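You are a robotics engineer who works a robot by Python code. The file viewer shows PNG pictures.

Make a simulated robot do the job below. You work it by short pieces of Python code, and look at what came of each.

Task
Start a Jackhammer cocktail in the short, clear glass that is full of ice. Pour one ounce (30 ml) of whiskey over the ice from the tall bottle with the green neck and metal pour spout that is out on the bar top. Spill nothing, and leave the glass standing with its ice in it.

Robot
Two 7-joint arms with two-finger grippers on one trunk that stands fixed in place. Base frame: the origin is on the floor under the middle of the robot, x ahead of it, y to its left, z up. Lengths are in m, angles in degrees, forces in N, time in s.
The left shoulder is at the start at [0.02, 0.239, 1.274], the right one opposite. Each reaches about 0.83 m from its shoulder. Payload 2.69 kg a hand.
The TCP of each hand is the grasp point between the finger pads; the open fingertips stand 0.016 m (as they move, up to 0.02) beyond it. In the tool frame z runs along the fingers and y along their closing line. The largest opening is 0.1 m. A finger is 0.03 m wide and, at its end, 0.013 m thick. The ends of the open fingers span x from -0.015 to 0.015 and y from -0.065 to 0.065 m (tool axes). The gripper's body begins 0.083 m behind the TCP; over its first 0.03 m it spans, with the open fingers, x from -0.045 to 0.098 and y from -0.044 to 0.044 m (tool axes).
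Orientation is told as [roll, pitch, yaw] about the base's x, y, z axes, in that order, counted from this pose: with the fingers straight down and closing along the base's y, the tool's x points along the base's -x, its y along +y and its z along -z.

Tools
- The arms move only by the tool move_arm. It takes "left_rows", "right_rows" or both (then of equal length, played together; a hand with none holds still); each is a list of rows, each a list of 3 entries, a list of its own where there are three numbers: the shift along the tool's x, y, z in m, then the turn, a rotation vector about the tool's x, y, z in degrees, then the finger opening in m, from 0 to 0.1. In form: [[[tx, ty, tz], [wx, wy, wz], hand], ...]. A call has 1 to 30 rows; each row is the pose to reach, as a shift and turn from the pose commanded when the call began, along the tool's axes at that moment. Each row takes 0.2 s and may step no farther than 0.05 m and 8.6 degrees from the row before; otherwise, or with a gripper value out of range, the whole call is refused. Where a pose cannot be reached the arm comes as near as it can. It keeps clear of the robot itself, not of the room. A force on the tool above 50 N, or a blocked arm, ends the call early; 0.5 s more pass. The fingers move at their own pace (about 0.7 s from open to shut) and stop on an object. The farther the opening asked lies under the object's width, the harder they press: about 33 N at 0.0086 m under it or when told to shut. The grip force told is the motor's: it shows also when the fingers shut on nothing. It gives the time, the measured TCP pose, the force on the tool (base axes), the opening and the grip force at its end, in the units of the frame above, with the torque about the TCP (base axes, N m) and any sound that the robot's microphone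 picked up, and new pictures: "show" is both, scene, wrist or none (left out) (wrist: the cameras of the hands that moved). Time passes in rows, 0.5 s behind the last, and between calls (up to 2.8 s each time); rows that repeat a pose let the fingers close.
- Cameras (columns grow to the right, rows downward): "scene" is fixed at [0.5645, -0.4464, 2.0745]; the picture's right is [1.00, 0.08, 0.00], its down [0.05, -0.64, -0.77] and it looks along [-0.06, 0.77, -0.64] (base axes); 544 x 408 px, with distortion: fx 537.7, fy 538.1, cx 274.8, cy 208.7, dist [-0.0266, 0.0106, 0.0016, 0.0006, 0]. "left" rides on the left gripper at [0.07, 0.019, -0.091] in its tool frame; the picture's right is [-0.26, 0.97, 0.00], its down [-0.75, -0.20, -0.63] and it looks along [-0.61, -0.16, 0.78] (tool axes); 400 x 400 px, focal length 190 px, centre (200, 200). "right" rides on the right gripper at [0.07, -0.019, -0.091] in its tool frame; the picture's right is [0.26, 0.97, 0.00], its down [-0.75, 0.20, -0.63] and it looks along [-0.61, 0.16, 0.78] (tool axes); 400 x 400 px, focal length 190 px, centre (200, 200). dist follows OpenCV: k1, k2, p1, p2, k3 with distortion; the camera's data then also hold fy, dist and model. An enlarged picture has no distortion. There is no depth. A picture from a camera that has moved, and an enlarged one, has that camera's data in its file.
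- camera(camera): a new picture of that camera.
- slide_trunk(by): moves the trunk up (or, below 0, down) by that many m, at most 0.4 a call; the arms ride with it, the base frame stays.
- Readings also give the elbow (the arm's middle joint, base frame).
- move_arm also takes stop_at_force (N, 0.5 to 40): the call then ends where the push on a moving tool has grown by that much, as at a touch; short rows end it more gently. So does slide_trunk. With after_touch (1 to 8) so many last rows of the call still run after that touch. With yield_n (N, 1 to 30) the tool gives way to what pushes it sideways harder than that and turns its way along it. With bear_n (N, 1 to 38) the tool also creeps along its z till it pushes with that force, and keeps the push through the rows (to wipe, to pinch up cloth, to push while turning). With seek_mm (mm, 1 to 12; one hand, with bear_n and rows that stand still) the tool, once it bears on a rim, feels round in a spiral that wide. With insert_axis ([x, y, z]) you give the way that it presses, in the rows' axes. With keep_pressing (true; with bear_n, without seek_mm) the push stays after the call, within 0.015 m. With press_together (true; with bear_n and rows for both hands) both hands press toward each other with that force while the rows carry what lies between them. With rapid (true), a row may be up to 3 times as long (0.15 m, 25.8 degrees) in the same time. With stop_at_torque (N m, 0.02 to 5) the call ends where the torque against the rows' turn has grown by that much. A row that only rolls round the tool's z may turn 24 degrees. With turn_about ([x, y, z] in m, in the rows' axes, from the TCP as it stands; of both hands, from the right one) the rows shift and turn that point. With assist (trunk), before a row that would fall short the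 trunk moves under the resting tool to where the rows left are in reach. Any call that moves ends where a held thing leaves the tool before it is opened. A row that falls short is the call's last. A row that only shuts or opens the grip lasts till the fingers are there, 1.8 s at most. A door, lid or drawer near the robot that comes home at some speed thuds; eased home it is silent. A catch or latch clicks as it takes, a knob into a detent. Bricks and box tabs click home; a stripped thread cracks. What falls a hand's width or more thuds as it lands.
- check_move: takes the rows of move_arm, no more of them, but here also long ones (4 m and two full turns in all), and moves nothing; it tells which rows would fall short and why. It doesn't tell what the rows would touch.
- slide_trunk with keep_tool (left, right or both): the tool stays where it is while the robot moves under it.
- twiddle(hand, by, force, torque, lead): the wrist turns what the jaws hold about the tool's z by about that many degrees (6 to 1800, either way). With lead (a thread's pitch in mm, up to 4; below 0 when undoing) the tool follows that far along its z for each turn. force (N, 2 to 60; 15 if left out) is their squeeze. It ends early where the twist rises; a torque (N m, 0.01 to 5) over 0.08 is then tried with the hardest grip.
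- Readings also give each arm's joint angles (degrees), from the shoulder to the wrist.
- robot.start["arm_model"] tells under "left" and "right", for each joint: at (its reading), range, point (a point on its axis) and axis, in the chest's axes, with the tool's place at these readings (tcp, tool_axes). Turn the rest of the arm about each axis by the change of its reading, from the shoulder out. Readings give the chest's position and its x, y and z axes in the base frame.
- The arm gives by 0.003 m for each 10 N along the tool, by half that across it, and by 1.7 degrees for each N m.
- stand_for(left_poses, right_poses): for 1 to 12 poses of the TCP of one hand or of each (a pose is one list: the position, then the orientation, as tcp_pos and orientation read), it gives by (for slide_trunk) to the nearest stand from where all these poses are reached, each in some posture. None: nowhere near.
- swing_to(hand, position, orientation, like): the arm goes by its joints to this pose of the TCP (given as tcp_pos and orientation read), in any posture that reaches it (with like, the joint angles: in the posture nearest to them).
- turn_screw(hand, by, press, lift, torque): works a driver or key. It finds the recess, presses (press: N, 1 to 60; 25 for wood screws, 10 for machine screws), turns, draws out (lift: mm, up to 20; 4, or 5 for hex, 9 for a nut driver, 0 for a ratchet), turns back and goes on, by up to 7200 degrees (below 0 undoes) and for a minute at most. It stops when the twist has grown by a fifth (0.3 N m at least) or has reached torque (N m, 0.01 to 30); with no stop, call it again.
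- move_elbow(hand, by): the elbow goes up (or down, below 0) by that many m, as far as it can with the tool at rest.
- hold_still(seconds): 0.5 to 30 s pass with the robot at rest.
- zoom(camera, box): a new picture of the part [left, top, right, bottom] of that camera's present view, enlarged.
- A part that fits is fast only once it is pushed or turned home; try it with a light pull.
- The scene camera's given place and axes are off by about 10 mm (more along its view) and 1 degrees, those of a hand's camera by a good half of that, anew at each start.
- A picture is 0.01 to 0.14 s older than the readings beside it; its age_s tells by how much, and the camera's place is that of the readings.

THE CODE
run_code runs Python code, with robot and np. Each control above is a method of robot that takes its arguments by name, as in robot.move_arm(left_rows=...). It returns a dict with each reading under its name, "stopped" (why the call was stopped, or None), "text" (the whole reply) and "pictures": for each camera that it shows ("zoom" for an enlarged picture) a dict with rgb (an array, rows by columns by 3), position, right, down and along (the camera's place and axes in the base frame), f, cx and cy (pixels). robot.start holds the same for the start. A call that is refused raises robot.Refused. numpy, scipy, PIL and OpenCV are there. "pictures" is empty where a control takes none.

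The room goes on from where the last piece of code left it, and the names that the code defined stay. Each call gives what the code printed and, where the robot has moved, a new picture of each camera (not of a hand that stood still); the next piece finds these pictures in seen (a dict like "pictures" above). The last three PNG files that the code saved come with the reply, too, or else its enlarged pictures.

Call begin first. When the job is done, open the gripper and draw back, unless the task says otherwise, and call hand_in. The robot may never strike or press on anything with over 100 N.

Request:
begin()

```text
The code runs in /workdir/runs/start0.
time_s: 0.0
left_tcp_pos: [0.3414, 0.489, 1.499]
left_orientation: [0.0, 0.1, 0.0]
left_ft_force: [1.2, -0.4, -0.1]
left_moment: [0.04, -0.01, -0.01]
left_gripper_width: 0.1
left_grasp_force: 0.0
left_joint angles: [164.6, 7.4, -48.1, 52.7, 7.9, -110.8, -45.3]
left_elbow: [0.1257, 0.3027, 1.5752]
right_tcp_pos: [0.36, 0.0623, 1.3759]
right_orientation: [-0.2, 0.0, 0.0]
right_ft_force: [0.3, 0.4, 1.0]
right_moment: [-0.02, 0.03, 0.02]
right_gripper_width: 0.1
right_grasp_force: 0.2
right_joint angles: [161.2, -9.2, 50.1, 72.5, -9.4, -87.9, 50.4]
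right_elbow: [0.1387, -0.167, 1.5648]
trunk travel left (down, up): [-0.5, 0.19]
chest position: [0.0226, -0.0007, 1.2747]
chest axes: [[0.9999, -0.0001, -0.0172], [0.0001, 1.0, -0.0001], [0.0172, 0.0001, 0.9999]]
at 0 s; pictures: scene, right, left
```

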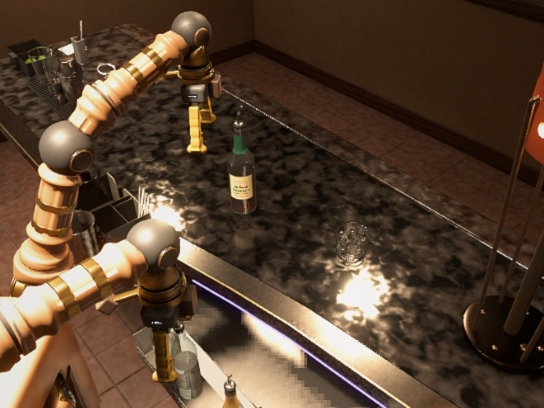

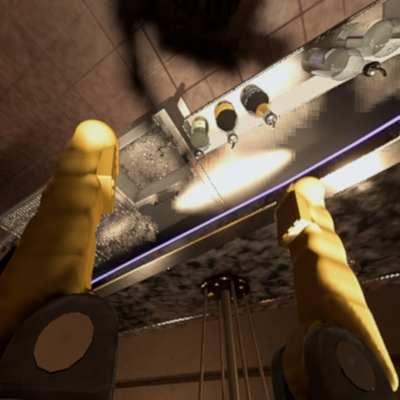

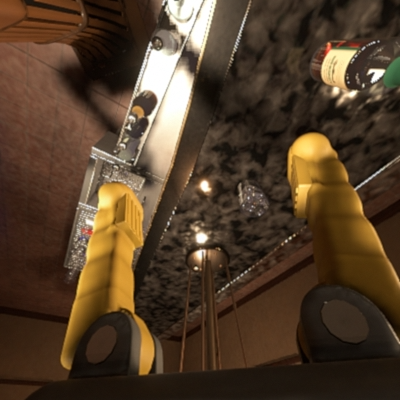

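```python
import json
def info(d):
    for k,v in d.items():
        if k=='pictures':
            for c,p in v.items():
                print(c,{a:(np.round(b,4).tolist() if a!='rgb' and not isinstance(b,(str,type(None))) else (b.shape if a=='rgb' else b)) for a,b in p.items()})
        else: print(k,v)
info(robot.start)
from PIL import Image
def save(p,name):
    Image.fromarray(np.asarray(p['rgb']).astype('uint8')).save(name)
z1=robot.zoom(camera='scene',box=[190,100,290,225]); save(z1['pictures']['zoom'],'z1.png')
z2=robot.zoom(camera='scene',box=[310,205,395,290]); save(z2['pictures']['zoom'],'z2.png')
z3=robot.zoom(camera='left',box=[290,10,400,120]); save(z3['pictures']['zoom'],'z3.png')
info(z1)
```

```text
stopped None
text time_s: 0.0
left_tcp_pos: [0.3414, 0.489, 1.499]
left_orientation: [0.0, 0.1, 0.0]
left_ft_force: [1.2, -0.4, -0.1]
left_moment: [0.04, -0.01, -0.01]
left_gripper_width: 0.1
left_grasp_force: 0.0
left_joint angles: [164.6, 7.4, -48.1, 52.7, 7.9, -110.8, -45.3]
left_elbow: [0.1257, 0.3027, 1.5752]
right_tcp_pos: [0.36, 0.0623, 1.3759]
right_orientation: [-0.2, 0.0, 0.0]
right_ft_force: [0.3, 0.4, 1.0]
right_moment: [-0.02, 0.03, 0.02]
right_gripper_width: 0.1
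right_grasp_force: 0.2
right_joint angles: [161.2, -9.2, 50.1, 72.5, -9.4, -87.9, 50.4]
right_elbow: [0.1387, -0.167, 1.5648]
trunk travel left (down, up): [-0.5, 0.19]
chest position: [0.0226, -0.0007, 1.2747]
chest axes: [[0.9999, -0.0001, -0.0172], [0.0001, 1.0, -0.0001], [0.0172, 0.0001, 0.9999]]
time_s 0.0
left_tcp_pos [0.3414, 0.489, 1.499]
left_orientation [0.0, 0.1, 0.0]
left_ft_force [1.2, -0.4, -0.1]
left_moment [0.04, -0.01, -0.01]
left_gripper_width 0.1
left_grasp_force 0.0
left_joint angles [164.6, 7.4, -48.1, 52.7, 7.9, -110.8, -45.3]
left_elbow [0.1257, 0.3027, 1.5752]
right_tcp_pos [0.36, 0.0623, 1.3759]
right_orientation [-0.2, 0.0, 0.0]
right_ft_force [0.3, 0.4, 1.0]
right_moment [-0.02, 0.03, 0.02]
right_gripper_width 0.1
right_grasp_force 0.2
right_joint angles [161.2, -9.2, 50.1, 72.5, -9.4, -87.9, 50.4]
right_elbow [0.1387, -0.167, 1.5648]
trunk travel left (down, up) [-0.5, 0.19]
chest position [0.0226, -0.0007, 1.2747]
chest axes [[0.9999, -0.0001, -0.0172], [0.0001, 1.0, -0.0001], [0.0172, 0.0001, 0.9999]]
scene {'position': [0.5645, -0.4464, 2.0745], 'right': [0.9965, 0.0839, 0.0], 'down': [0.0538, -0.6383, -0.7679], 'along': [-0.0644, 0.7652, -0.6406], 'f': 537.7, 'cx': 274.8, 'cy': 208.7, 'fy': 538.1, 'dist': [-0.0266, 0.0106, 0.0016, 0.0006, 0.0], 'model': 'radial', 'age_s': 0.022, 'rgb': (408, 544, 3)}
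right {'position': [0.2901, 0.0425, 1.4675], 'right': [-0.2575, 0.9662, -0.0028], 'down': [0.7502, 0.2018, 0.6297], 'along': [0.6091, 0.16, -0.7769], 'f': 190.4, 'cx': 200.0, 'cy': 200.0, 'age_s': 0.041, 'rgb': (400, 400, 3)}
left {'position': [0.2715, 0.5074, 1.5899], 'right': [0.2589, 0.9659, -0.0017], 'down': [0.751, -0.2003, 0.6292], 'along': [0.6074, -0.1641, -0.7772], 'f': 190.4, 'cx': 200.0, 'cy': 200.0, 'age_s': 0.055, 'rgb': (400, 400, 3)}
arm_model {'left': {'at': [164.63, 7.37, -48.1, 52.73, 7.9, -110.79, -45.33], 'range': [[-66.0, 170.0], [-23.0, 147.0], [-147.0, 147.0], [2.0, 144.0], [-164.0, 164.0], [-115.0, 115.0], [-172.0, 172.0]], 'point': [[-0.0019, 0.1697, 0.0004], [-0.0019, 0.2387, 0.0004], [0.0219, 0.2511, 0.0934], [0.096, 0.3019, 0.3025], [0.152, 0.355, 0.3656], [0.2826, 0.4896, 0.4417], [0.2845, 0.4895, 0.3867]], 'axis': [[0.0, -1.0, -0.0001], [-0.9687, 0.0, 0.2484], [-0.2463, -0.1282, -0.9607], [-0.7423, 0.6623, 0.1019], [-0.6451, -0.6651, -0.3762], [0.7103, -0.7035, 0.0257], [-0.0343, 0.0018, 0.9994]], 'slides': [False, False, False, False, False, False, False], 'tcp': [0.2896, 0.4892, 0.2368], 'tool_axes': [[-0.9994, 0.0007, -0.0344], [0.0007, 1.0, -0.0018], [0.0343, -0.0018, -0.9994]]}, 'right': {'at': [161.24, -9.25, 50.05, 72.47, -9.44, -87.95, 50.41], 'range': [[-66.0, 170.0], [-23.0, 147.0], [-147.0, 147.0], [2.0, 144.0], [-164.0, 164.0], [-115.0, 115.0], [-172.0, 172.0]], 'point': [[-0.0019, -0.1699, 0.0004], [-0.0019, -0.2389, 0.0004], [0.0273, -0.2234, 0.0913], [0.1122, -0.1647, 0.2942], [0.1764, -0.0936, 0.322], [0.3055, 0.0622, 0.3188], [0.3074, 0.062, 0.2638]], 'axis': [[0.0, -1.0, -0.0001], [0.9523, 0.0, -0.3053], [0.3013, 0.1607, 0.9399], [-0.7615, 0.6338, 0.1358], [0.6379, 0.7699, -0.0157], [0.77, -0.6374, 0.0285], [0.0348, -0.0027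, -0.9994]], 'slides': [False, False, False, False, False, False, False], 'tcp': [0.3126, 0.0616, 0.1139], 'tool_axes': [[-0.9994, 0.0003, -0.0348], [0.0003, 1.0, -0.0027], [0.0348, -0.0027, -0.9994]]}}
stopped None
text 3.27 times; it has an f, cx and cy of its own
3.27 times; it has an f, cx and cy of its own 
zoom {'position': [0.5645, -0.4464, 2.0745], 'right': [0.9965, 0.0839, 0.0], 'down': [0.0538, -0.6383, -0.7679], 'along': [-0.0644, 0.7652, -0.6406], 'f': 1758.4, 'cx': 386.1, 'cy': 356.3, 'age_s': 0.022, 'rgb': (410, 544, 3)}
at 0 s; pictures: z1.png, z2.png, z3.png
```

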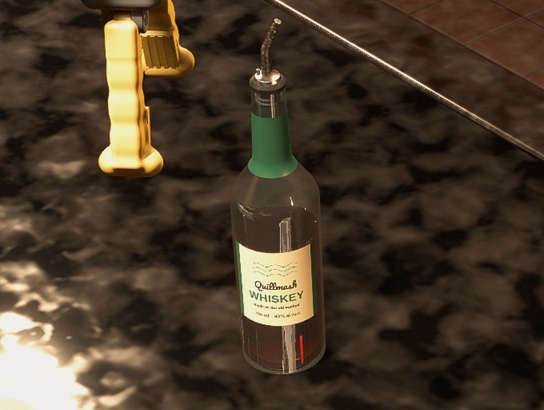

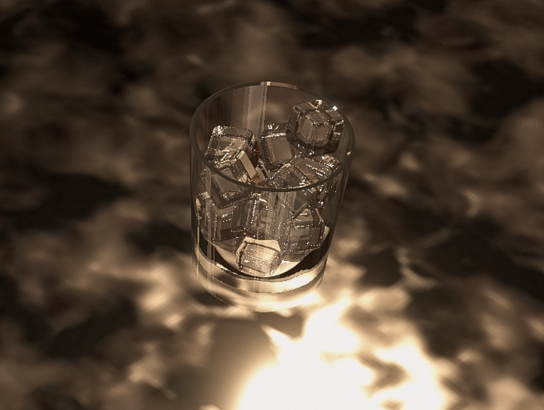

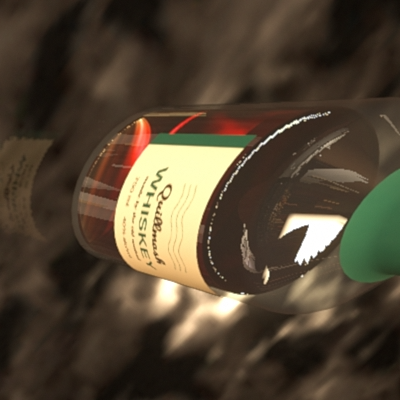

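```python
import cv2
from scipy.spatial.transform import Rotation as Rot
def ray(p,u,v):
    fy=p.get('fy',p['f'])
    if p.get('dist') is not None:
        K=np.array([[p['f'],0,p['cx']],[0,fy,p['cy']],[0,0,1]])
        x,y=cv2.undistortPoints(np.array([[[u,v]]],float),K,np.array(p['dist']))[0,0]
    else:
        x=(u-p['cx'])/p['f']; y=(v-p['cy'])/fy
    d=np.array(p['right'])*x+np.array(p['down'])*y+np.array(p['along'])
    return np.array(p['position']),d/np.linalg.norm(d)
def tri(*rs):
    A=np.zeros((3,3));b=np.zeros(3)
    for o,d in rs:
        M=np.eye(3)-np.outer(d,d);A+=M;b+=M@o
    X=np.linalg.solve(A,b)
    return X,[float(np.linalg.norm(np.cross(X-o,d))) for o,d in rs]
def onz(r,z):
    o,d=r; return o+d*(z-o[2])/d[2]
def proj(p,X):
    X=np.atleast_2d(X)-np.array(p['position'])
    x=X@np.array(p['right']);y=X@np.array(p['down']);z=X@np.array(p['along'])
    x=x/z;y=y/z
    if p.get('dist') is not None:
        k1,k2,p1,p2,k3=p['dist'];r2=x*x+y*y;s=1+k1*r2+k2*r2*r2
        x,y=x*s+2*p1*x*y+p2*(r2+2*x*x),y*s+p1*(r2+2*y*y)+2*p2*x*y
    return np.c_[x*p['f']+p['cx'],y*p.get('fy',p['f'])+p['cy']]
np.set_printoptions(precision=4,suppress=True)
P1=z1['pictures']['zoom'];P2=z2['pictures']['zoom'];P3=z3['pictures']['zoom']
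z4=robot.zoom(camera='left',box=[220,165,290,235]);P4=z4['pictures']['zoom'];save(P4,'z4.png')
z5=robot.zoom(camera='scene',box=[220,100,262,150]);P5=z5['pictures']['zoom'];save(P5,'z5.png')
print(tri(ray(P1,274,297),ray(P3,165,215)))
print(tri(ray(P1,272,170),ray(P3,385,235)))
S=robot.start['pictures']
print(tri(ray(S['scene'],351,245),ray(S['left'],253,198)))
```

```text
(array([0.3701, 0.7509, 1.1367]), [0.005152154186747691, 0.0051521541867478515])
(array([0.3712, 0.7666, 1.2605]), [0.006196100783547834, 0.006196100783547664])
(array([0.6766, 0.5715, 1.1155]), [0.0009875416750803518, 0.0009875416750805598])
at 0 s; pictures: z4.png, z5.png
```

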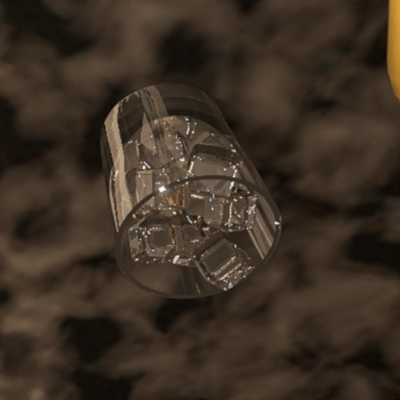

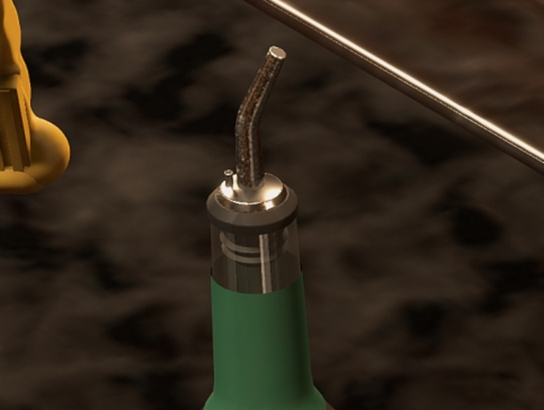

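```python
R0=np.diag([-1.,1,-1])
def o2R(o): return Rot.from_euler('xyz',o,degrees=True).as_matrix()@R0
def R2o(R): return Rot.from_matrix(R@R0).as_euler('xyz',degrees=True)
last=dict(robot.start)
def pose(h,r=None):
    r=r or last
    return np.array(r[h+'_tcp_pos']),o2R(r[h+'_orientation'])
cmd={h:pose(h) for h in('left','right')}
grip={'left':0.1,'right':0.1}
def upd(r):
    last.update(r); return r
def rows_for(h,poses,g=None):
    p0,Rc=cmd[h]; g=grip[h] if g is None else g
    return [[(Rc.T@(p-p0)).tolist(),Rot.from_matrix(Rc.T@R).as_rotvec(degrees=True).tolist(),float(g)] for p,R in poses]
def interp(a,b,step=0.03,ang=6,smooth=True,n=None):
    (p0,Ra),(p1,Rb)=a,b
    rv=Rot.from_matrix(Ra.T@Rb).as_rotvec()
    k=1.5 if smooth else 1
    n=n or max(1,int(np.ceil(k*max(np.linalg.norm(p1-p0)/step,np.degrees(np.linalg.norm(rv))/ang))))
    out=[]
    for i in range(1,n+1):
        t=i/n; s=t*t*(3-2*t) if smooth else t
        out.append((p0+(p1-p0)*s,Ra@Rot.from_rotvec(rv*s).as_matrix()))
    return out
def brief(r,h):
    print('t',r['time_s'],'stop',r['stopped'],h,r[h+'_tcp_pos'],r[h+'_orientation'],'F',r[h+'_ft_force'],'M',r[h+'_moment'],'w',r[h+'_gripper_width'],r[h+'_grasp_force'],'q',r[h+'_joint angles'],'el',r[h+'_elbow'])
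def play(h,poses,g=None,quiet=False,**kw):
    if g is not None: grip[h]=g
    for i in range(0,len(poses),30):
        ch=poses[i:i+30]
        r=upd(robot.move_arm(**{h+'_rows':rows_for(h,ch)},**kw))
        if r['stopped']:
            print(r['text']); cmd[h]=pose(h); return r
        cmd[h]=ch[-1]
    if not quiet: brief(r,h)
    e=np.linalg.norm(pose(h)[0]-cmd[h][0])
    if e>0.006: print('ERR',e,r['text'])
    return r
def goto(h,p,R,step=0.03,ang=6,g=None,**kw):
    return play(h,interp(cmd[h],(np.array(p,float),R),step,ang),g=g,**kw)
def check(h,poses):
    r=robot.check_move(**{h+'_rows':rows_for(h,poses)}); print(r['text']); return r
print(tri(ray(P2,272,136),ray(P4,199,237)))
check('left',[(np.array([0.30,0.56,1.50]),o2R([0,-25,60]))])
check('left',[(np.array([0.30,0.56,1.50]),o2R([0,0,60]))])
```

```text
(array([0.6759, 0.5687, 1.1578]), [0.0001378147490713743, 0.00013781474907112475])
every row is in reach
every row is in reach
at 0 s; pictures: scene
```

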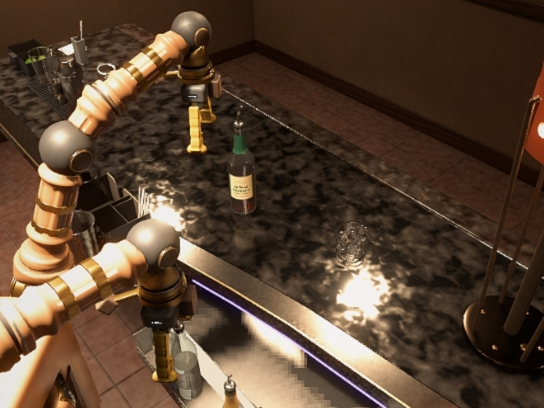

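```python
r=goto('left',[0.30,0.56,1.50],o2R([0,-25,70]),show='wrist')
LA=r['pictures']['left']
print(proj(LA,[[0.37,0.77,1.07],[0.37,0.77,1.26],[0.37,0.77,1.4]]))
```

```text
t 5.0 stop None left [0.2981, 0.5601, 1.4996] [0.0, -25.1, 69.8] F [0.2, 0.2, -0.1] M [0.0, -0.01, 0.01] w 0.1 0.1 q [160.3, -8.0, -77.8, 74.8, 23.0, -81.9, 0.0] el [0.1355, 0.2204, 1.5748]
[[203.8746  89.1763]
 [214.0459 143.6554]
 [224.6353 200.3739]]
at 5 s; pictures: scene, left
```

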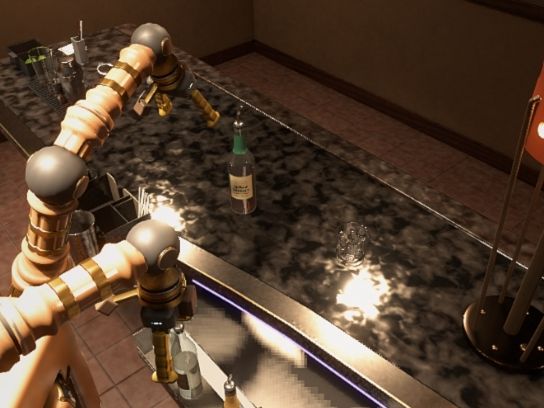

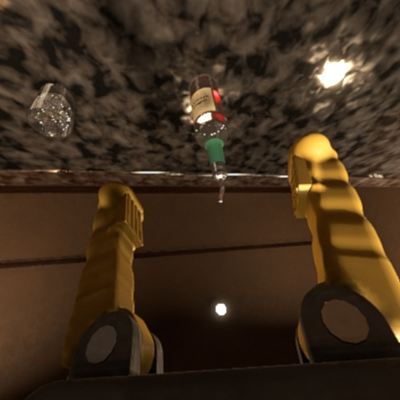

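```python
def zoom(cam,box,name=None):
    p=robot.zoom(camera=cam,box=[int(round(b)) for b in box])['pictures']['zoom']
    if name: save(p,name)
    return p
A1=zoom('left',[140,65,285,210],'a1.png')
A2=zoom('left',[187,145,254,212],'a2.png')
A3=zoom('left',[15,75,85,145],'a3.png')
```

```text
at 5 s; pictures: a1.png, a2.png, a3.png
```

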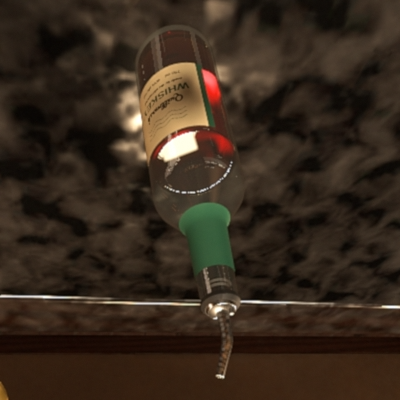

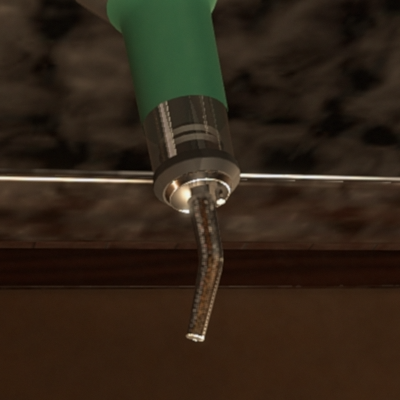

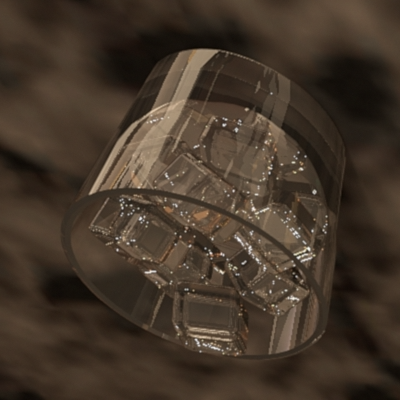

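```python
print('tip',tri(ray(P5,277,52),ray(A2,195,338)))
print('knee',tri(ray(P5,247,122),ray(A2,211,258)))
print('base',tri(ray(P5,251,185),ray(A2,202,198)))
def zat(cam,X,half,name=None,p=None):
    p=p or robot.camera(camera=cam)['pictures'][cam]
    u,v=proj(p,X)[0]
    W,H=p['rgb'].shape[1],p['rgb'].shape[0]
    hx=half*W/H
    u=min(max(u,hx),W-hx); v=min(max(v,half),H-half)
    return zoom(cam,[u-hx,v-half,u+hx,v+half],name)
check('left',[(np.array([0.20,0.68,1.48]),o2R([0,-20,25]))])
r=goto('left',[0.20,0.68,1.48],o2R([0,-20,25]),show='wrist')
LB=r['pictures']['left']
B1=zat('left',[0.37,0.77,1.27],85,'b1.png',LB)
B2=zat('left',[0.37,0.77,1.37],34,'b2.png',LB)
B3=zat('left',[0.676,0.569,1.12],34,'b3.png',LB)
```

```text
tip (array([0.3777, 0.7625, 1.3998]), [0.0025302642914979186, 0.0025302642914983415])
knee (array([0.3674, 0.7625, 1.3748]), [0.0028234937775912993, 0.002823493777591299])
base (array([0.3676, 0.7651, 1.3505]), [0.0029734745871119214, 0.0029734745871122475])
every row is in reach
t 7.9 stop None left [0.1976, 0.6804, 1.4802] [-0.1, -20.4, 24.9] F [0.4, 0.2, 0.1] M [-0.02, 0.01, 0.01] w 0.1 0.0 q [167.4, 19.5, -91.0, 53.5, 32.5, -96.5, -58.2] el [0.0838, 0.3745, 1.559]
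at 8 s; pictures: scene, left, b1.png, b2.png, b3.png
```

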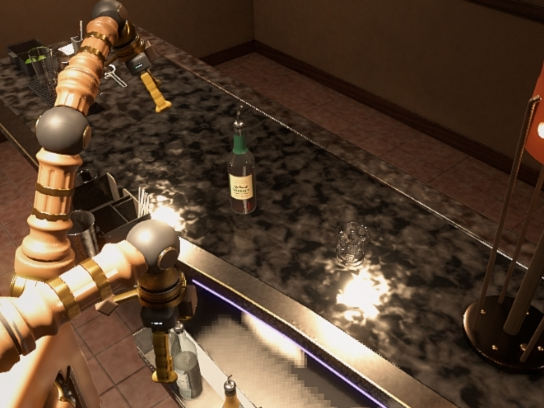

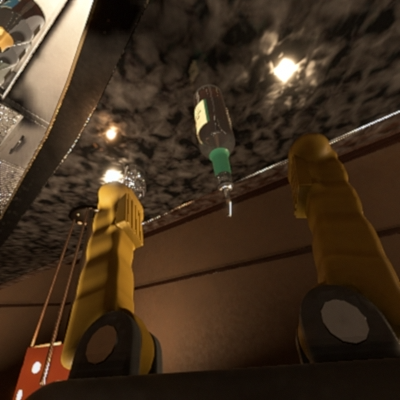

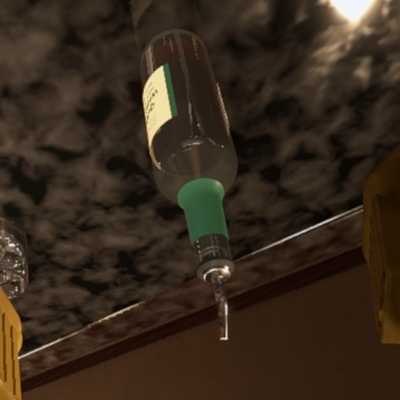

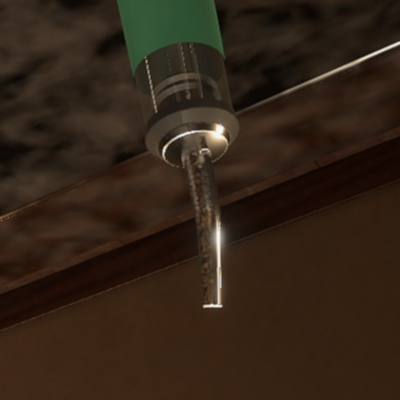

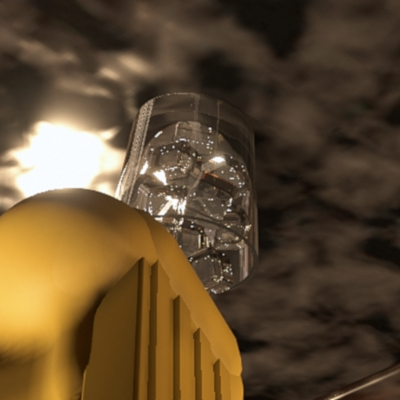

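```python
for n,a,b,c in [('tip',(277,52),(195,338),(212,306)),('knee',(247,122),(211,258),(208,215)),('base',(251,185),(202,198),(195,150)),('cap',(252,205),(196,182),(192,131))]:
    print(n,tri(ray(A2,*b),ray(B2,*c)),tri(ray(P5,*a),ray(A2,*b),ray(B2,*c)))
print('glass',tri(ray(A3,196,274),ray(P4,199,237)))
for P,pts in [(P2,[(190,142),(355,130),(268,81),(278,191)]),(P4,[(116,245),(282,228),(200,176),(200,298)]),(A3,[(62,228),(328,318),(200,203),(180,345)])]:
    print([onz(ray(P,*q),1.158) for q in pts])
# bottle width
for P,pts in [(P1,[(231,205),(321,205)]),(A1,[(151,180),(244,172)]),(B1,[(152,170),(237,160)])]:
    o,d1=ray(P,*pts[0]);_,d2=ray(P,*pts[1])
    X,_=tri((o,(d1+d2)/np.linalg.norm(d1+d2)),(np.array([0.367,0.766,0]),np.array([0,0,1.])))
    print(X,np.linalg.norm(X-o)*np.linalg.norm(d1-d2))
print(onz(ray(P1,288,374),1.07),onz(ray(A1,170,25),1.07),onz(ray(B1,172,29),1.07))
print(onz(ray(P2,255,312),1.07),onz(ray(P4,150,87),1.07))
```

```text
tip (array([0.3821, 0.7735, 1.3979]), [0.0008227095696405012, 0.0008227095696400525]) (array([0.3787, 0.7699, 1.3978]), [0.004718821497145104, 0.0019199938640546976, 0.0035410285875269263])
knee (array([0.3715, 0.773 , 1.3728]), [0.0009048917742641025, 0.0009048917742638281]) (array([0.3684, 0.7697, 1.3726]), [0.0049953252071505555, 0.0018635569297102657, 0.0036692272743390417])
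base (array([0.3705, 0.7725, 1.35  ]), [0.0007880554120412614, 0.000788055412041235]) (array([0.3684, 0.77  , 1.3493]), [0.004787512178676019, 0.001626746294338431, 0.0033136404255501243])
cap (array([0.3718, 0.7733, 1.3421]), [0.00048670124593012915, 0.00048670124593004366]) (array([0.3689, 0.7701, 1.3421]), [0.005170714058958979, 0.0022435075216308137, 0.0033069056033039838])
glass (array([0.6974, 0.5683, 1.1377]), [0.003992653022259535, 0.003992653022259527])
[array([0.6332, 0.5604, 1.158 ]), array([0.7195, 0.5769, 1.158 ]), array([0.675 , 0.6123, 1.158 ]), array([0.6779, 0.527 , 1.158 ])]
[array([0.6699, 0.5258, 1.158 ]), array([0.6804, 0.6109, 1.158 ]), array([0.6347, 0.5725, 1.158 ]), array([0.7206, 0.5654, 1.158 ])]
[array([0.6916, 0.5215, 1.158 ]), array([0.6628, 0.6033, 1.158 ]), array([0.6417, 0.5473, 1.158 ]), array([0.7235, 0.5726, 1.158 ])]
[0.368  0.7662 1.2195] 0.07600173661079929
[0.3674 0.7659 1.2202] 0.07611491209276061
[0.3663 0.7676 1.2332] 0.07589284863307542
[0.3794 0.722  1.07  ] [0.3536 0.7344 1.07  ] [0.334  0.7597 1.07  ]
[0.6739 0.5258 1.07  ] [0.6368 0.5637 1.07  ]
at 8 s; pictures: none, as the robot has not moved
```

```python
for s in (2,10,10,30):
    r=upd(robot.hold_still(seconds=s)); print(s,r['left_ft_force'],r['left_moment'],r['right_ft_force'])
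print(r['text'])
```

```text
2 [0.7, 0.2, 0.1] [0.0, -0.01, -0.02] [-0.2, 0.5, 0.3]
10 [0.2, 0.2, 0.5] [0.01, 0.0, 0.03] [0.0, -0.3, -0.3]
10 [0.7, -0.9, 0.1] [-0.01, 0.02, -0.04] [-0.4, 0.7, -0.9]
30 [-0.1, 0.4, -0.2] [-0.01, 0.02, 0.01] [0.6, -0.5, -0.2]
time_s: 59.9
left_tcp_pos: [0.1974, 0.6808, 1.48]
left_orientation: [-0.1, -20.4, 24.9]
left_ft_force: [-0.1, 0.4, -0.2]
left_mean force: [-0.09, 0.01, 0.0]
left_moment: [-0.01, 0.02, 0.01]
left_gripper_width: 0.1
left_grasp_force: 0.1
left_joint angles: [167.5, 19.5, -91.0, 53.4, 32.5, -96.5, -58.2]
left_elbow: [0.082, 0.3737, 1.5623]
right_tcp_pos: [0.3593, 0.0616, 1.3741]
right_orientation: [-0.2, 0.0, 0.0]
right_ft_force: [0.6, -0.5, -0.2]
right_mean force: [-0.01, 0.02, 0.01]
right_moment: [0.0, -0.04, -0.02]
right_gripper_width: 0.1
right_grasp_force: 0.1
right_joint angles: [161.3, -9.2, 50.0, 72.6, -9.4, -87.9, 50.4]
right_elbow: [0.1387, -0.167, 1.5648]
trunk travel left (down, up): [-0.5, 0.19]
chest position: [0.0223, -0.0007, 1.2745]
chest axes: [[0.9999, 0.0, -0.0171], [0.0, 1.0, -0.0001], [0.0171, 0.0001, 0.9999]]
at 60 s; pictures: scene
```

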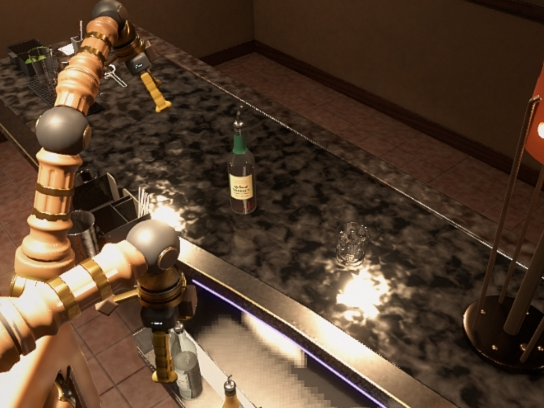

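```python
for s in (10,10,10,30,30,30):
    r=upd(robot.hold_still(seconds=s)); print(s,r['left_mean force'],r['right_mean force'])
BC=np.array([0.369,0.770,1.07]); GC=np.array([0.677,0.569,1.158])
def Rz(a): return Rot.from_euler('z',a,degrees=True).as_matrix()
def axrot(ax,a): return Rot.from_rotvec(np.array(ax,float)/np.linalg.norm(ax)*a,degrees=True).as_matrix()
def test(gyaw,down,h,pyaw,tmax=135):
    Rg=o2R([0,-90+down,gyaw]); pg=BC+[0,0,h]
    tip=np.array([0.011,0,0.328-h])
    poses=[(pg-0.12*Rg[:,2],Rg),(pg,Rg),(pg+[0,0,0.06],Rg)]
    for t in (60,90,110,tmax):
        Rb=Rz(pyaw)@axrot([0,1,0],t)
        poses.append((GC+[0,0,0.03+(0.08 if t<80 else 0)]-Rb@tip,Rb@Rg))
    print(gyaw,down,h,pyaw,[p.round(3).tolist() for p,_ in poses[3:]])
    check('left',poses)
test(90,15,0.12,-45)
test(75,15,0.12,-40)
test(75,20,0.12,-25)
```

```text
10 [0.0, 0.02, 0.08] [-0.02, -0.01, 0.05]
10 [0.0, 0.0, 0.06] [-0.02, -0.1, 0.01]
10 [0.06, -0.02, 0.03] [-0.08, -0.02, -0.05]
30 [0.0, -0.02, 0.01] [0.05, 0.0, -0.01]
30 [0.01, -0.03, -0.01] [-0.02, 0.0, 0.0]
30 [0.0, -0.02, -0.05] [-0.01, -0.01, 0.0]
90 15 0.12 -45 [[0.546, 0.7, 1.174], [0.53, 0.716, 1.199], [0.541, 0.705, 1.269], [0.578, 0.668, 1.343]]
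every row is in reach
75 15 0.12 -40 [[0.535, 0.688, 1.174], [0.518, 0.703, 1.199], [0.53, 0.692, 1.269], [0.57, 0.659, 1.343]]
every row is in reach
75 20 0.12 -25 [[0.509, 0.647, 1.174], [0.488, 0.657, 1.199], [0.503, 0.65, 1.269], [0.551, 0.628, 1.343]]
every row is in reach
at 180 s; pictures: scene
```

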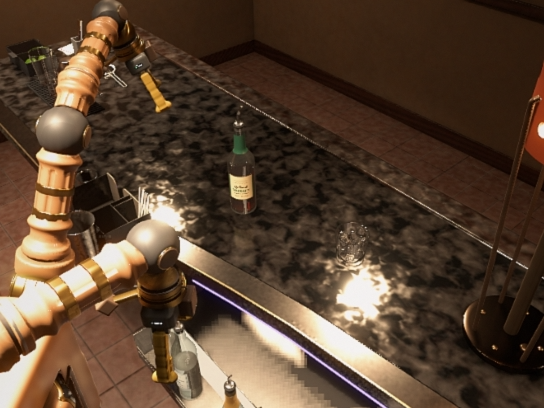

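```python
Rg=o2R([0,-75,90])
r=goto('left',[0.33,0.58,1.45],o2R([0,-40,75]))
r=goto('left',[0.369,0.62,1.33],Rg,show='wrist')
```

```text
t 183.1 stop None left [0.3274, 0.5798, 1.449] [-0.3, -40.1, 75.0] F [-0.4, 0.9, -0.3] M [0.01, 0.0, 0.0] w 0.1 0.0 q [136.0, -16.6, -100.2, 93.2, 52.6, -67.6, -13.5] el [0.236, 0.1767, 1.5055]
t 186.4 stop None left [0.3677, 0.6194, 1.3293] [-0.8, -75.0, 90.8] F [0.2, -0.6, -0.1] M [0.02, 0.02, -0.01] w 0.1 0.2 q [76.0, -14.9, -127.3, 113.8, 95.8, -51.1, -3.8] el [0.3334, 0.1788, 1.2151]
at 186 s; pictures: scene, left
```

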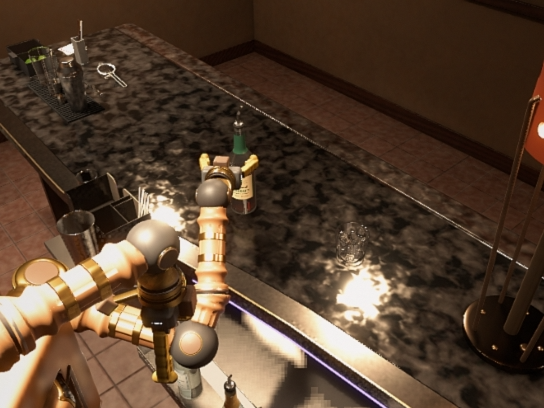

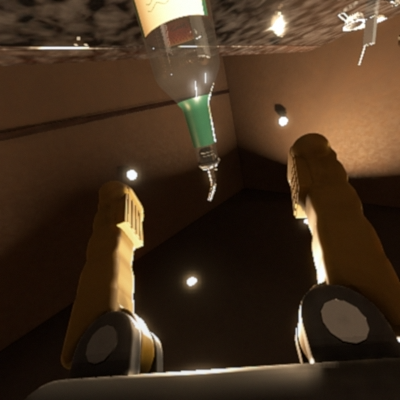

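```python
LC=r['pictures']['left']
C2=zat('left',[0.372,0.771,1.37],34,'c2.png',LC)
C1=zoom('left',[115,0,245,130],'c1.png')
r=goto('right',[0.42,-0.12,1.42],o2R([0,0,0]))
r=upd(robot.slide_trunk(by=0.10,keep_tool='left')); print(r['text'])
cmd['right']=pose('right')
print(cmd['left'])
for q in [(190,250),(300,315),(440,400),(215,243),(330,310),(500,335)]:
    print(q,onz(ray(S['scene'],*q),1.07))
```

```text
t 189.6 stop None right [0.4163, -0.1204, 1.4195] [-0.2, 0.0, 0.0] F [0.4, 0.5, 0.1] M [0.01, 0.01, -0.03] w 0.1 0.1 q [160.5, 11.7, 42.5, 75.0, -22.4, -96.6, 36.2] el [0.1496, -0.2818, 1.5655]
time_s: 191.8
left_tcp_pos: [0.3681, 0.6191, 1.329]
left_orientation: [-0.6, -75.1, 90.6]
left_ft_force: [-0.1, -0.4, -0.2]
left_moment: [0.01, -0.01, 0.0]
left_gripper_width: 0.1
left_grasp_force: 0.1
left_joint angles: [62.9, -18.2, -121.8, 117.8, 102.9, -45.6, 2.9]
left_elbow: [0.3059, 0.16, 1.2414]
right_tcp_pos: [0.4181, -0.1212, 1.5192]
right_orientation: [-0.2, 0.0, 0.0]
right_ft_force: [-0.4, 0.3, -0.1]
right_moment: [0.04, 0.02, 0.0]
right_gripper_width: 0.1
right_grasp_force: 0.1
right_joint angles: [160.1, 12.3, 43.7, 75.4, -23.3, -96.7, 37.1]
right_elbow: [0.1491, -0.2889, 1.6637]
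trunk travel left (down, up): [-0.6, 0.09]
chest position: [0.024, -0.0005, 1.3732]
chest axes: [[0.9999, 0.0, -0.0173], [0.0, 1.0, 0.0], [0.0173, 0.0, 0.9999]]
(array([0.369, 0.62 , 1.33 ]), array([[-0.    , -1.    ,  0.    ],
       [-0.2588,  0.    ,  0.9659],
       [-0.9659,  0.    , -0.2588]]))
(190, 250) [0.2521 0.563  1.07  ]
(300, 315) [0.5555 0.3688 1.07  ]
(440, 400) [0.8523 0.1726 1.07  ]
(215, 243) [0.3142 0.5954 1.07  ]
(330, 310) [0.626  0.3898 1.07  ]
(500, 335) [1.0137 0.3489 1.07  ]
at 192 s; pictures: scene, right, c2.png, c1.png
```

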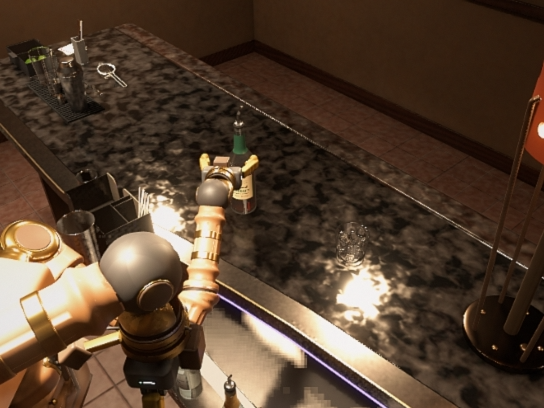

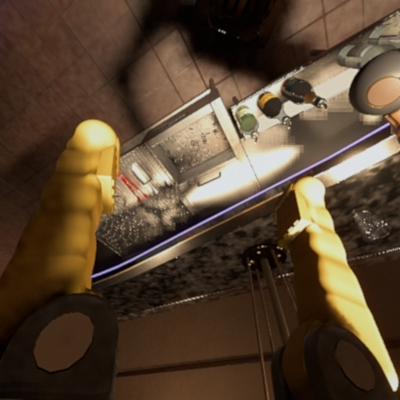

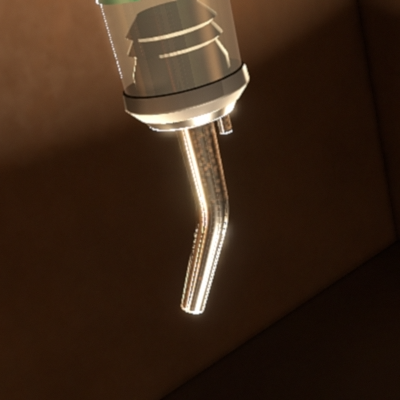

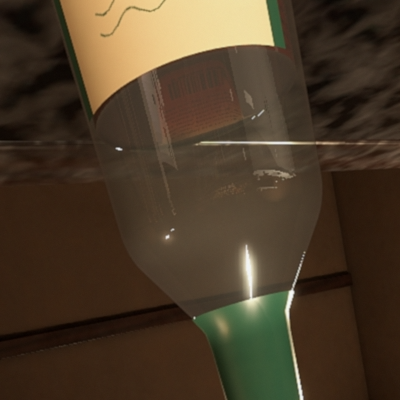

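```python
for n,b,c,d in [('tip',(195,338),(212,306),(192,311)),('knee',(211,258),(208,215),(215,215))]:
    print(n,tri(ray(A2,*b),ray(B2,*c),ray(C2,*d)))
VP=(np.array([0.298,0.695,1.20]),o2R([0,-55,45]))
check('left',[(np.array([0.29,0.65,1.30]),VP[1]),VP])
r=goto('left',[0.29,0.65,1.30],VP[1])
r=goto('left',*VP,show='wrist')
LD=r['pictures']['left']
D1=zat('left',[0.37,0.772,1.195],50,'d1.png',LD)
```

```text
tip (array([0.3809, 0.7723, 1.3989]), [0.0011706129860035368, 0.000941055728773393, 0.000517386507484163])
knee (array([0.3697, 0.7713, 1.3744]), [0.0014998267067883114, 0.0011747290815749586, 0.0007230764419954328])
every row is in reach
t 194.9 stop None left [0.2883, 0.6488, 1.3006] [0.0, -55.1, 45.1] F [0.5, 0.5, 0.0] M [-0.01, -0.02, 0.01] w 0.1 0.1 q [77.0, 9.4, -105.4, 129.1, 147.6, -103.8, -72.2] el [0.326, 0.3221, 1.3089]
t 196.7 stop None left [0.296, 0.6937, 1.2002] [0.0, -55.1, 45.1] F [0.0, -0.9, -0.6] M [0.01, 0.03, -0.03] w 0.1 0.1 q [76.7, 10.8, -85.8, 119.1, 158.0, -88.8, -82.4] el [0.3238, 0.3287, 1.302]
at 197 s; pictures: scene, left, d1.png
```

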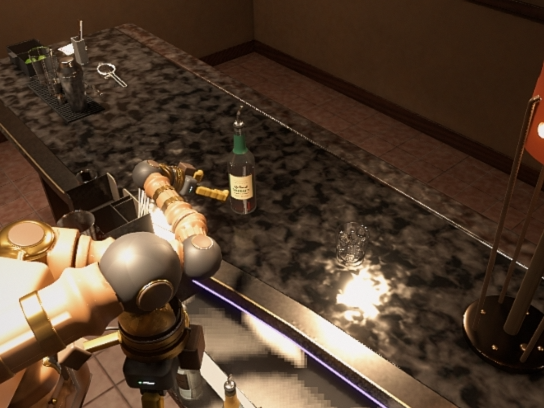

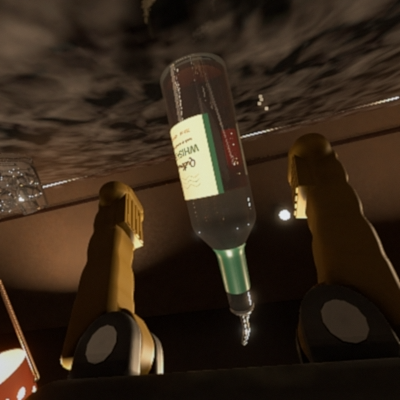

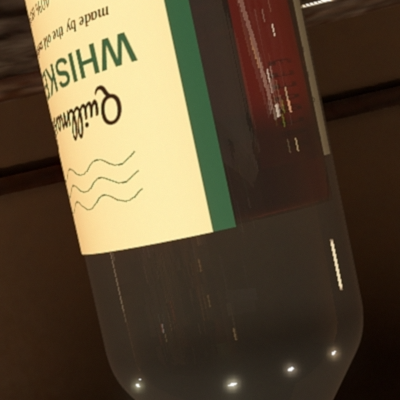

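```python
def zavg(cam,X,half,n=6):
    p=robot.camera(camera=cam)['pictures'][cam]
    ps=[zat(cam,X,half,None,p) for _ in range(n)]
    q=dict(ps[-1]); q['rgb']=np.mean([np.asarray(a['rgb'],float) for a in ps],0); return q
def rect(p,C,xr,zr,res=0.0001,up=np.array([0,0,1.])):
    v=np.array(C)-np.array(p['position']); v=v-up*(v@up); v/=np.linalg.norm(v)
    e=np.cross(v,up)
    xs=np.arange(xr[0],xr[1],res); zs=np.arange(zr[1],zr[0],-res)
    Xg,Zg=np.meshgrid(xs,zs)
    W=np.array(C)+Xg[...,None]*e+Zg[...,None]*up
    uv=proj(p,W.reshape(-1,3)).reshape(*Xg.shape,2).astype('float32')
    return cv2.remap(np.asarray(p['rgb'],'float32'),uv[...,0],uv[...,1],cv2.INTER_CUBIC),xs,zs
def enh(im,lo=20,hi=110): return np.clip((im-lo)/(hi-lo)*255,0,255).astype('uint8')
def showrect(im,xs,zs,name,lo=20,hi=110,st=0.01):
    o=np.ascontiguousarray(enh(im,lo,hi))
    for z in np.arange(np.ceil(zs[-1]/st)*st,zs[0],st):
        y=int(np.argmin(abs(zs-z))); cv2.line(o,(0,y),(12,y),(0,255,255),1); cv2.putText(o,'%d'%round(z*1000),(14,y+4),0,0.4,(0,255,255),1)
    for x in np.arange(np.ceil(xs[0]/st)*st,xs[-1],st):
        u=int(np.argmin(abs(xs-x))); cv2.line(o,(u,0),(u,12),(0,255,255),1); cv2.putText(o,'%d'%round(x*1000),(u-8,24),0,0.4,(0,255,255),1)
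    Image.fromarray(o).save(name)
BC=np.array([0.3695,0.772,1.07])
D2=zavg('left',BC+[0,0,0.125],42,8)
print(D2['position'])
im,xs,zs=rect(D2,BC,(-0.045,0.045),(0.095,0.155)); showrect(im,xs,zs,'d2.png')
D3=zavg('left',BC+[0,0,0.15],160,4)
im,xs,zs=rect(D3,BC,(-0.06,0.06),(-0.04,0.35),res=0.0004); showrect(im,xs,zs,'d3.png',10,150,0.02)
D4=zavg('left',BC+[0,0,0.02],48,6)
im,xs,zs=rect(D4,BC,(-0.045,0.045),(-0.035,0.055)); showrect(im,xs,zs,'d4.png',15,110)
```

```text
[0.2007 0.6246 1.1943]
at 197 s; pictures: d2.png, d3.png, d4.png
```

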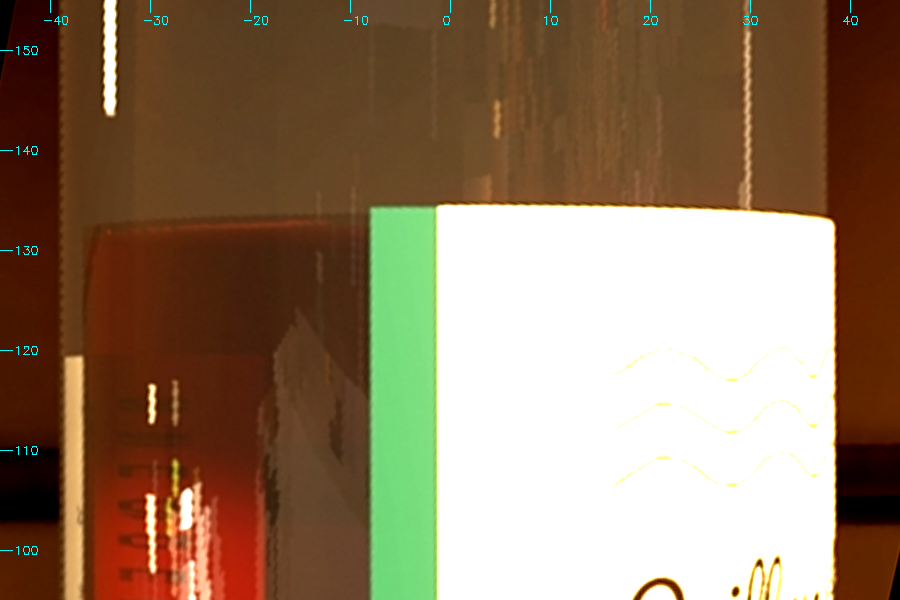

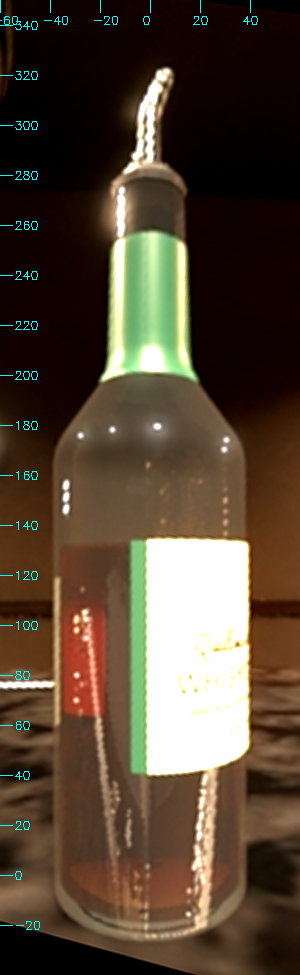

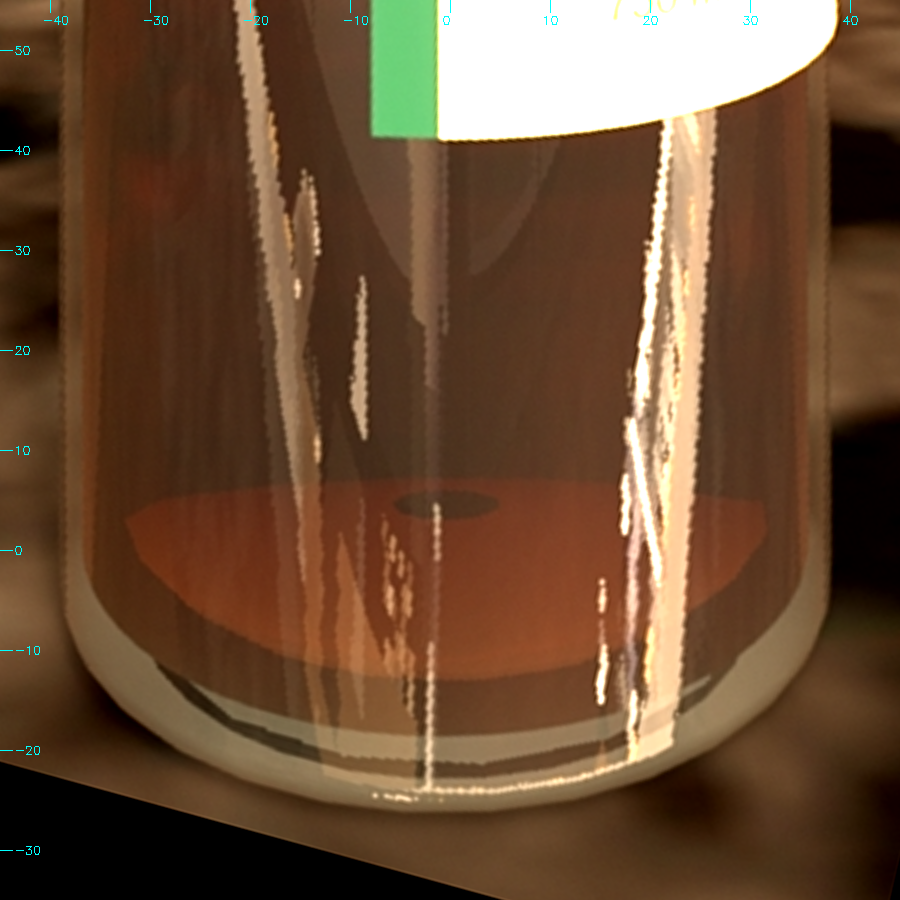

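```python
Rg=o2R([0,-68,90]); H=0.098
pg=BC+[0,0,H]
pre=pg-0.115*Rg[:,2]
print(pre)
r=goto('left',[0.30,0.66,1.23],o2R([0,-58,55]))
r=goto('left',pre,Rg,show='wrist')
LE=r['pictures']['left']
E1=zavg('left',BC+[0,0,0.15],190,2)
im,xs,zs=rect(E1,BC,(-0.08,0.08),(0.05,0.35),res=0.0004); showrect(im,xs,zs,'e1.png',10,200,0.02)
```

```text
[0.3695 0.6654 1.2111]
t 197.7 stop None left [0.2989, 0.6591, 1.2299] [-0.6, -58.2, 55.4] F [0.8, -0.3, 0.6] M [0.01, -0.01, 0.01] w 0.1 0.0 q [80.5, -0.2, -88.4, 129.2, 155.4, -79.5, -76.5] el [0.3386, 0.267, 1.3208]
t 200.5 stop None left [0.369, 0.6647, 1.2116] [-0.2, -68.0, 90.4] F [-0.1, 0.2, -0.3] M [0.0, -0.01, 0.02] w 0.1 0.0 q [93.4, -13.9, -72.1, 108.5, 134.4, -6.5, -42.5] el [0.3366, 0.1913, 1.3857]
at 200 s; pictures: scene, left, e1.png
```

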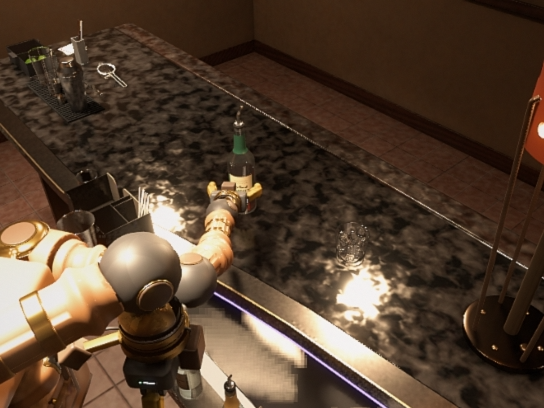

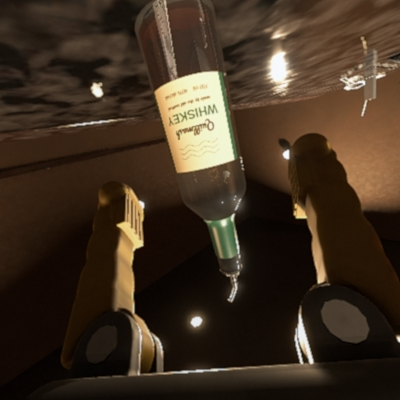

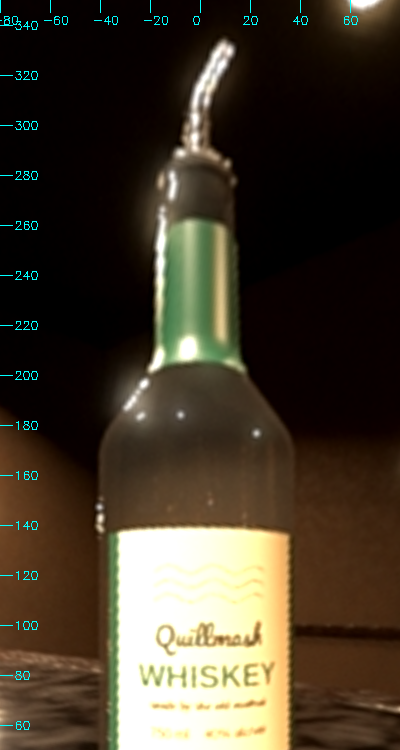

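```python
BC=np.array([0.3682,0.772,1.07]); pg=BC+[0,0,H]
r=goto('left',pg-0.05*Rg[:,2],Rg,step=0.015)
r=goto('left',pg,Rg,step=0.008,stop_at_force=5,show='wrist')
LF=r['pictures']['left']
F1=zat('scene',pg,45,'f1.png')
```

```text
t 202.3 stop None left [0.3679, 0.7246, 1.1876] [0.0, -68.0, 90.4] F [0.5, -0.2, -0.4] M [0.02, 0.03, 0.01] w 0.1 0.0 q [87.8, -3.5, -73.7, 97.8, 134.3, -8.1, -40.4] el [0.3434, 0.2477, 1.3571]
t 205.1 stop None left [0.3679, 0.7713, 1.168] [-0.2, -68.0, 90.3] F [-1.0, 0.7, 1.1] M [0.02, 0.0, 0.04] w 0.1 0.0 q [85.4, 5.3, -72.6, 87.4, 132.7, -6.3, -39.0] el [0.3346, 0.2984, 1.3436]
at 205 s; pictures: scene, left, f1.png
```

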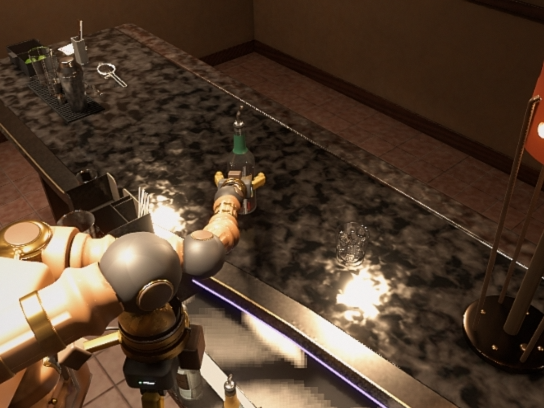

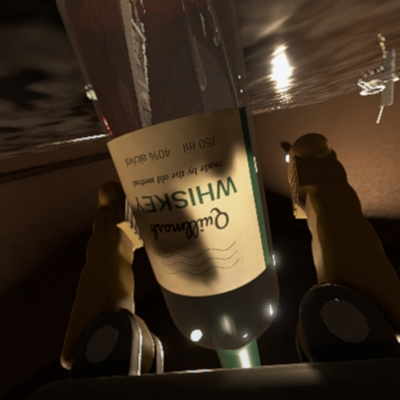

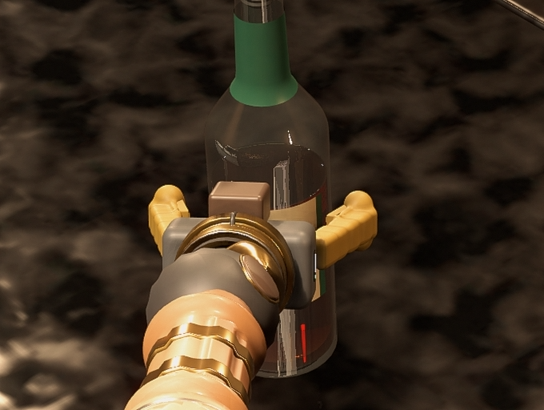

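```python
F2=zavg('left',BC+[0,0,0.1],190,2)
im,xs,zs=rect(F2,BC,(-0.06,0.06),(0.0,0.2),res=0.0003); showrect(im,xs,zs,'f2.png',10,200,0.01)
print(F2['position'],np.linalg.norm((np.array(F2['position'])-BC)[:2]))
r=play('left',[cmd['left']]*2,g=0.086)
r=play('left',[cmd['left']]*2,g=0.080)
r=play('left',[cmd['left']]*2,g=0.074)
r=play('left',[cmd['left']]*3,g=0.060,show='wrist')
```

```text
[0.3479 0.6602 1.1377] 0.11362803351286162
t 205.9 stop None left [0.3679, 0.7711, 1.169] [-0.6, -68.2, 90.6] F [3.5, -0.9, 0.6] M [0.0, -0.04, -0.03] w 0.0865 1.1 q [85.3, 5.2, -72.9, 87.5, 132.9, -6.6, -38.9] el [0.3405, 0.2963, 1.3422]
t 207.0 stop None left [0.3692, 0.7716, 1.1679] [-0.6, -68.0, 91.0] F [3.4, -0.8, 2.2] M [0.03, -0.04, -0.03] w 0.0808 1.7 q [86.0, 5.4, -72.1, 87.2, 132.3, -5.9, -39.0] el [0.3387, 0.2973, 1.3448]
t 207.9 stop None left [0.3696, 0.7716, 1.1681] [-0.1, -67.9, 90.3] F [3.9, -1.1, 2.1] M [0.01, -0.09, 0.0] w 0.0782 13.1 q [85.9, 5.4, -72.3, 87.2, 132.2, -6.0, -39.0] el [0.3339, 0.2961, 1.3427]
t 208.9 stop None left [0.3691, 0.7716, 1.1682] [-0.7, -67.9, 90.8] F [4.0, -0.5, 1.9] M [-0.06, -0.04, -0.01] w 0.0782 31.5 q [85.5, 5.3, -72.7, 87.5, 132.6, -6.6, -38.8] el [0.3361, 0.2962, 1.3367]
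at 209 s; pictures: scene, left, f2.png
```

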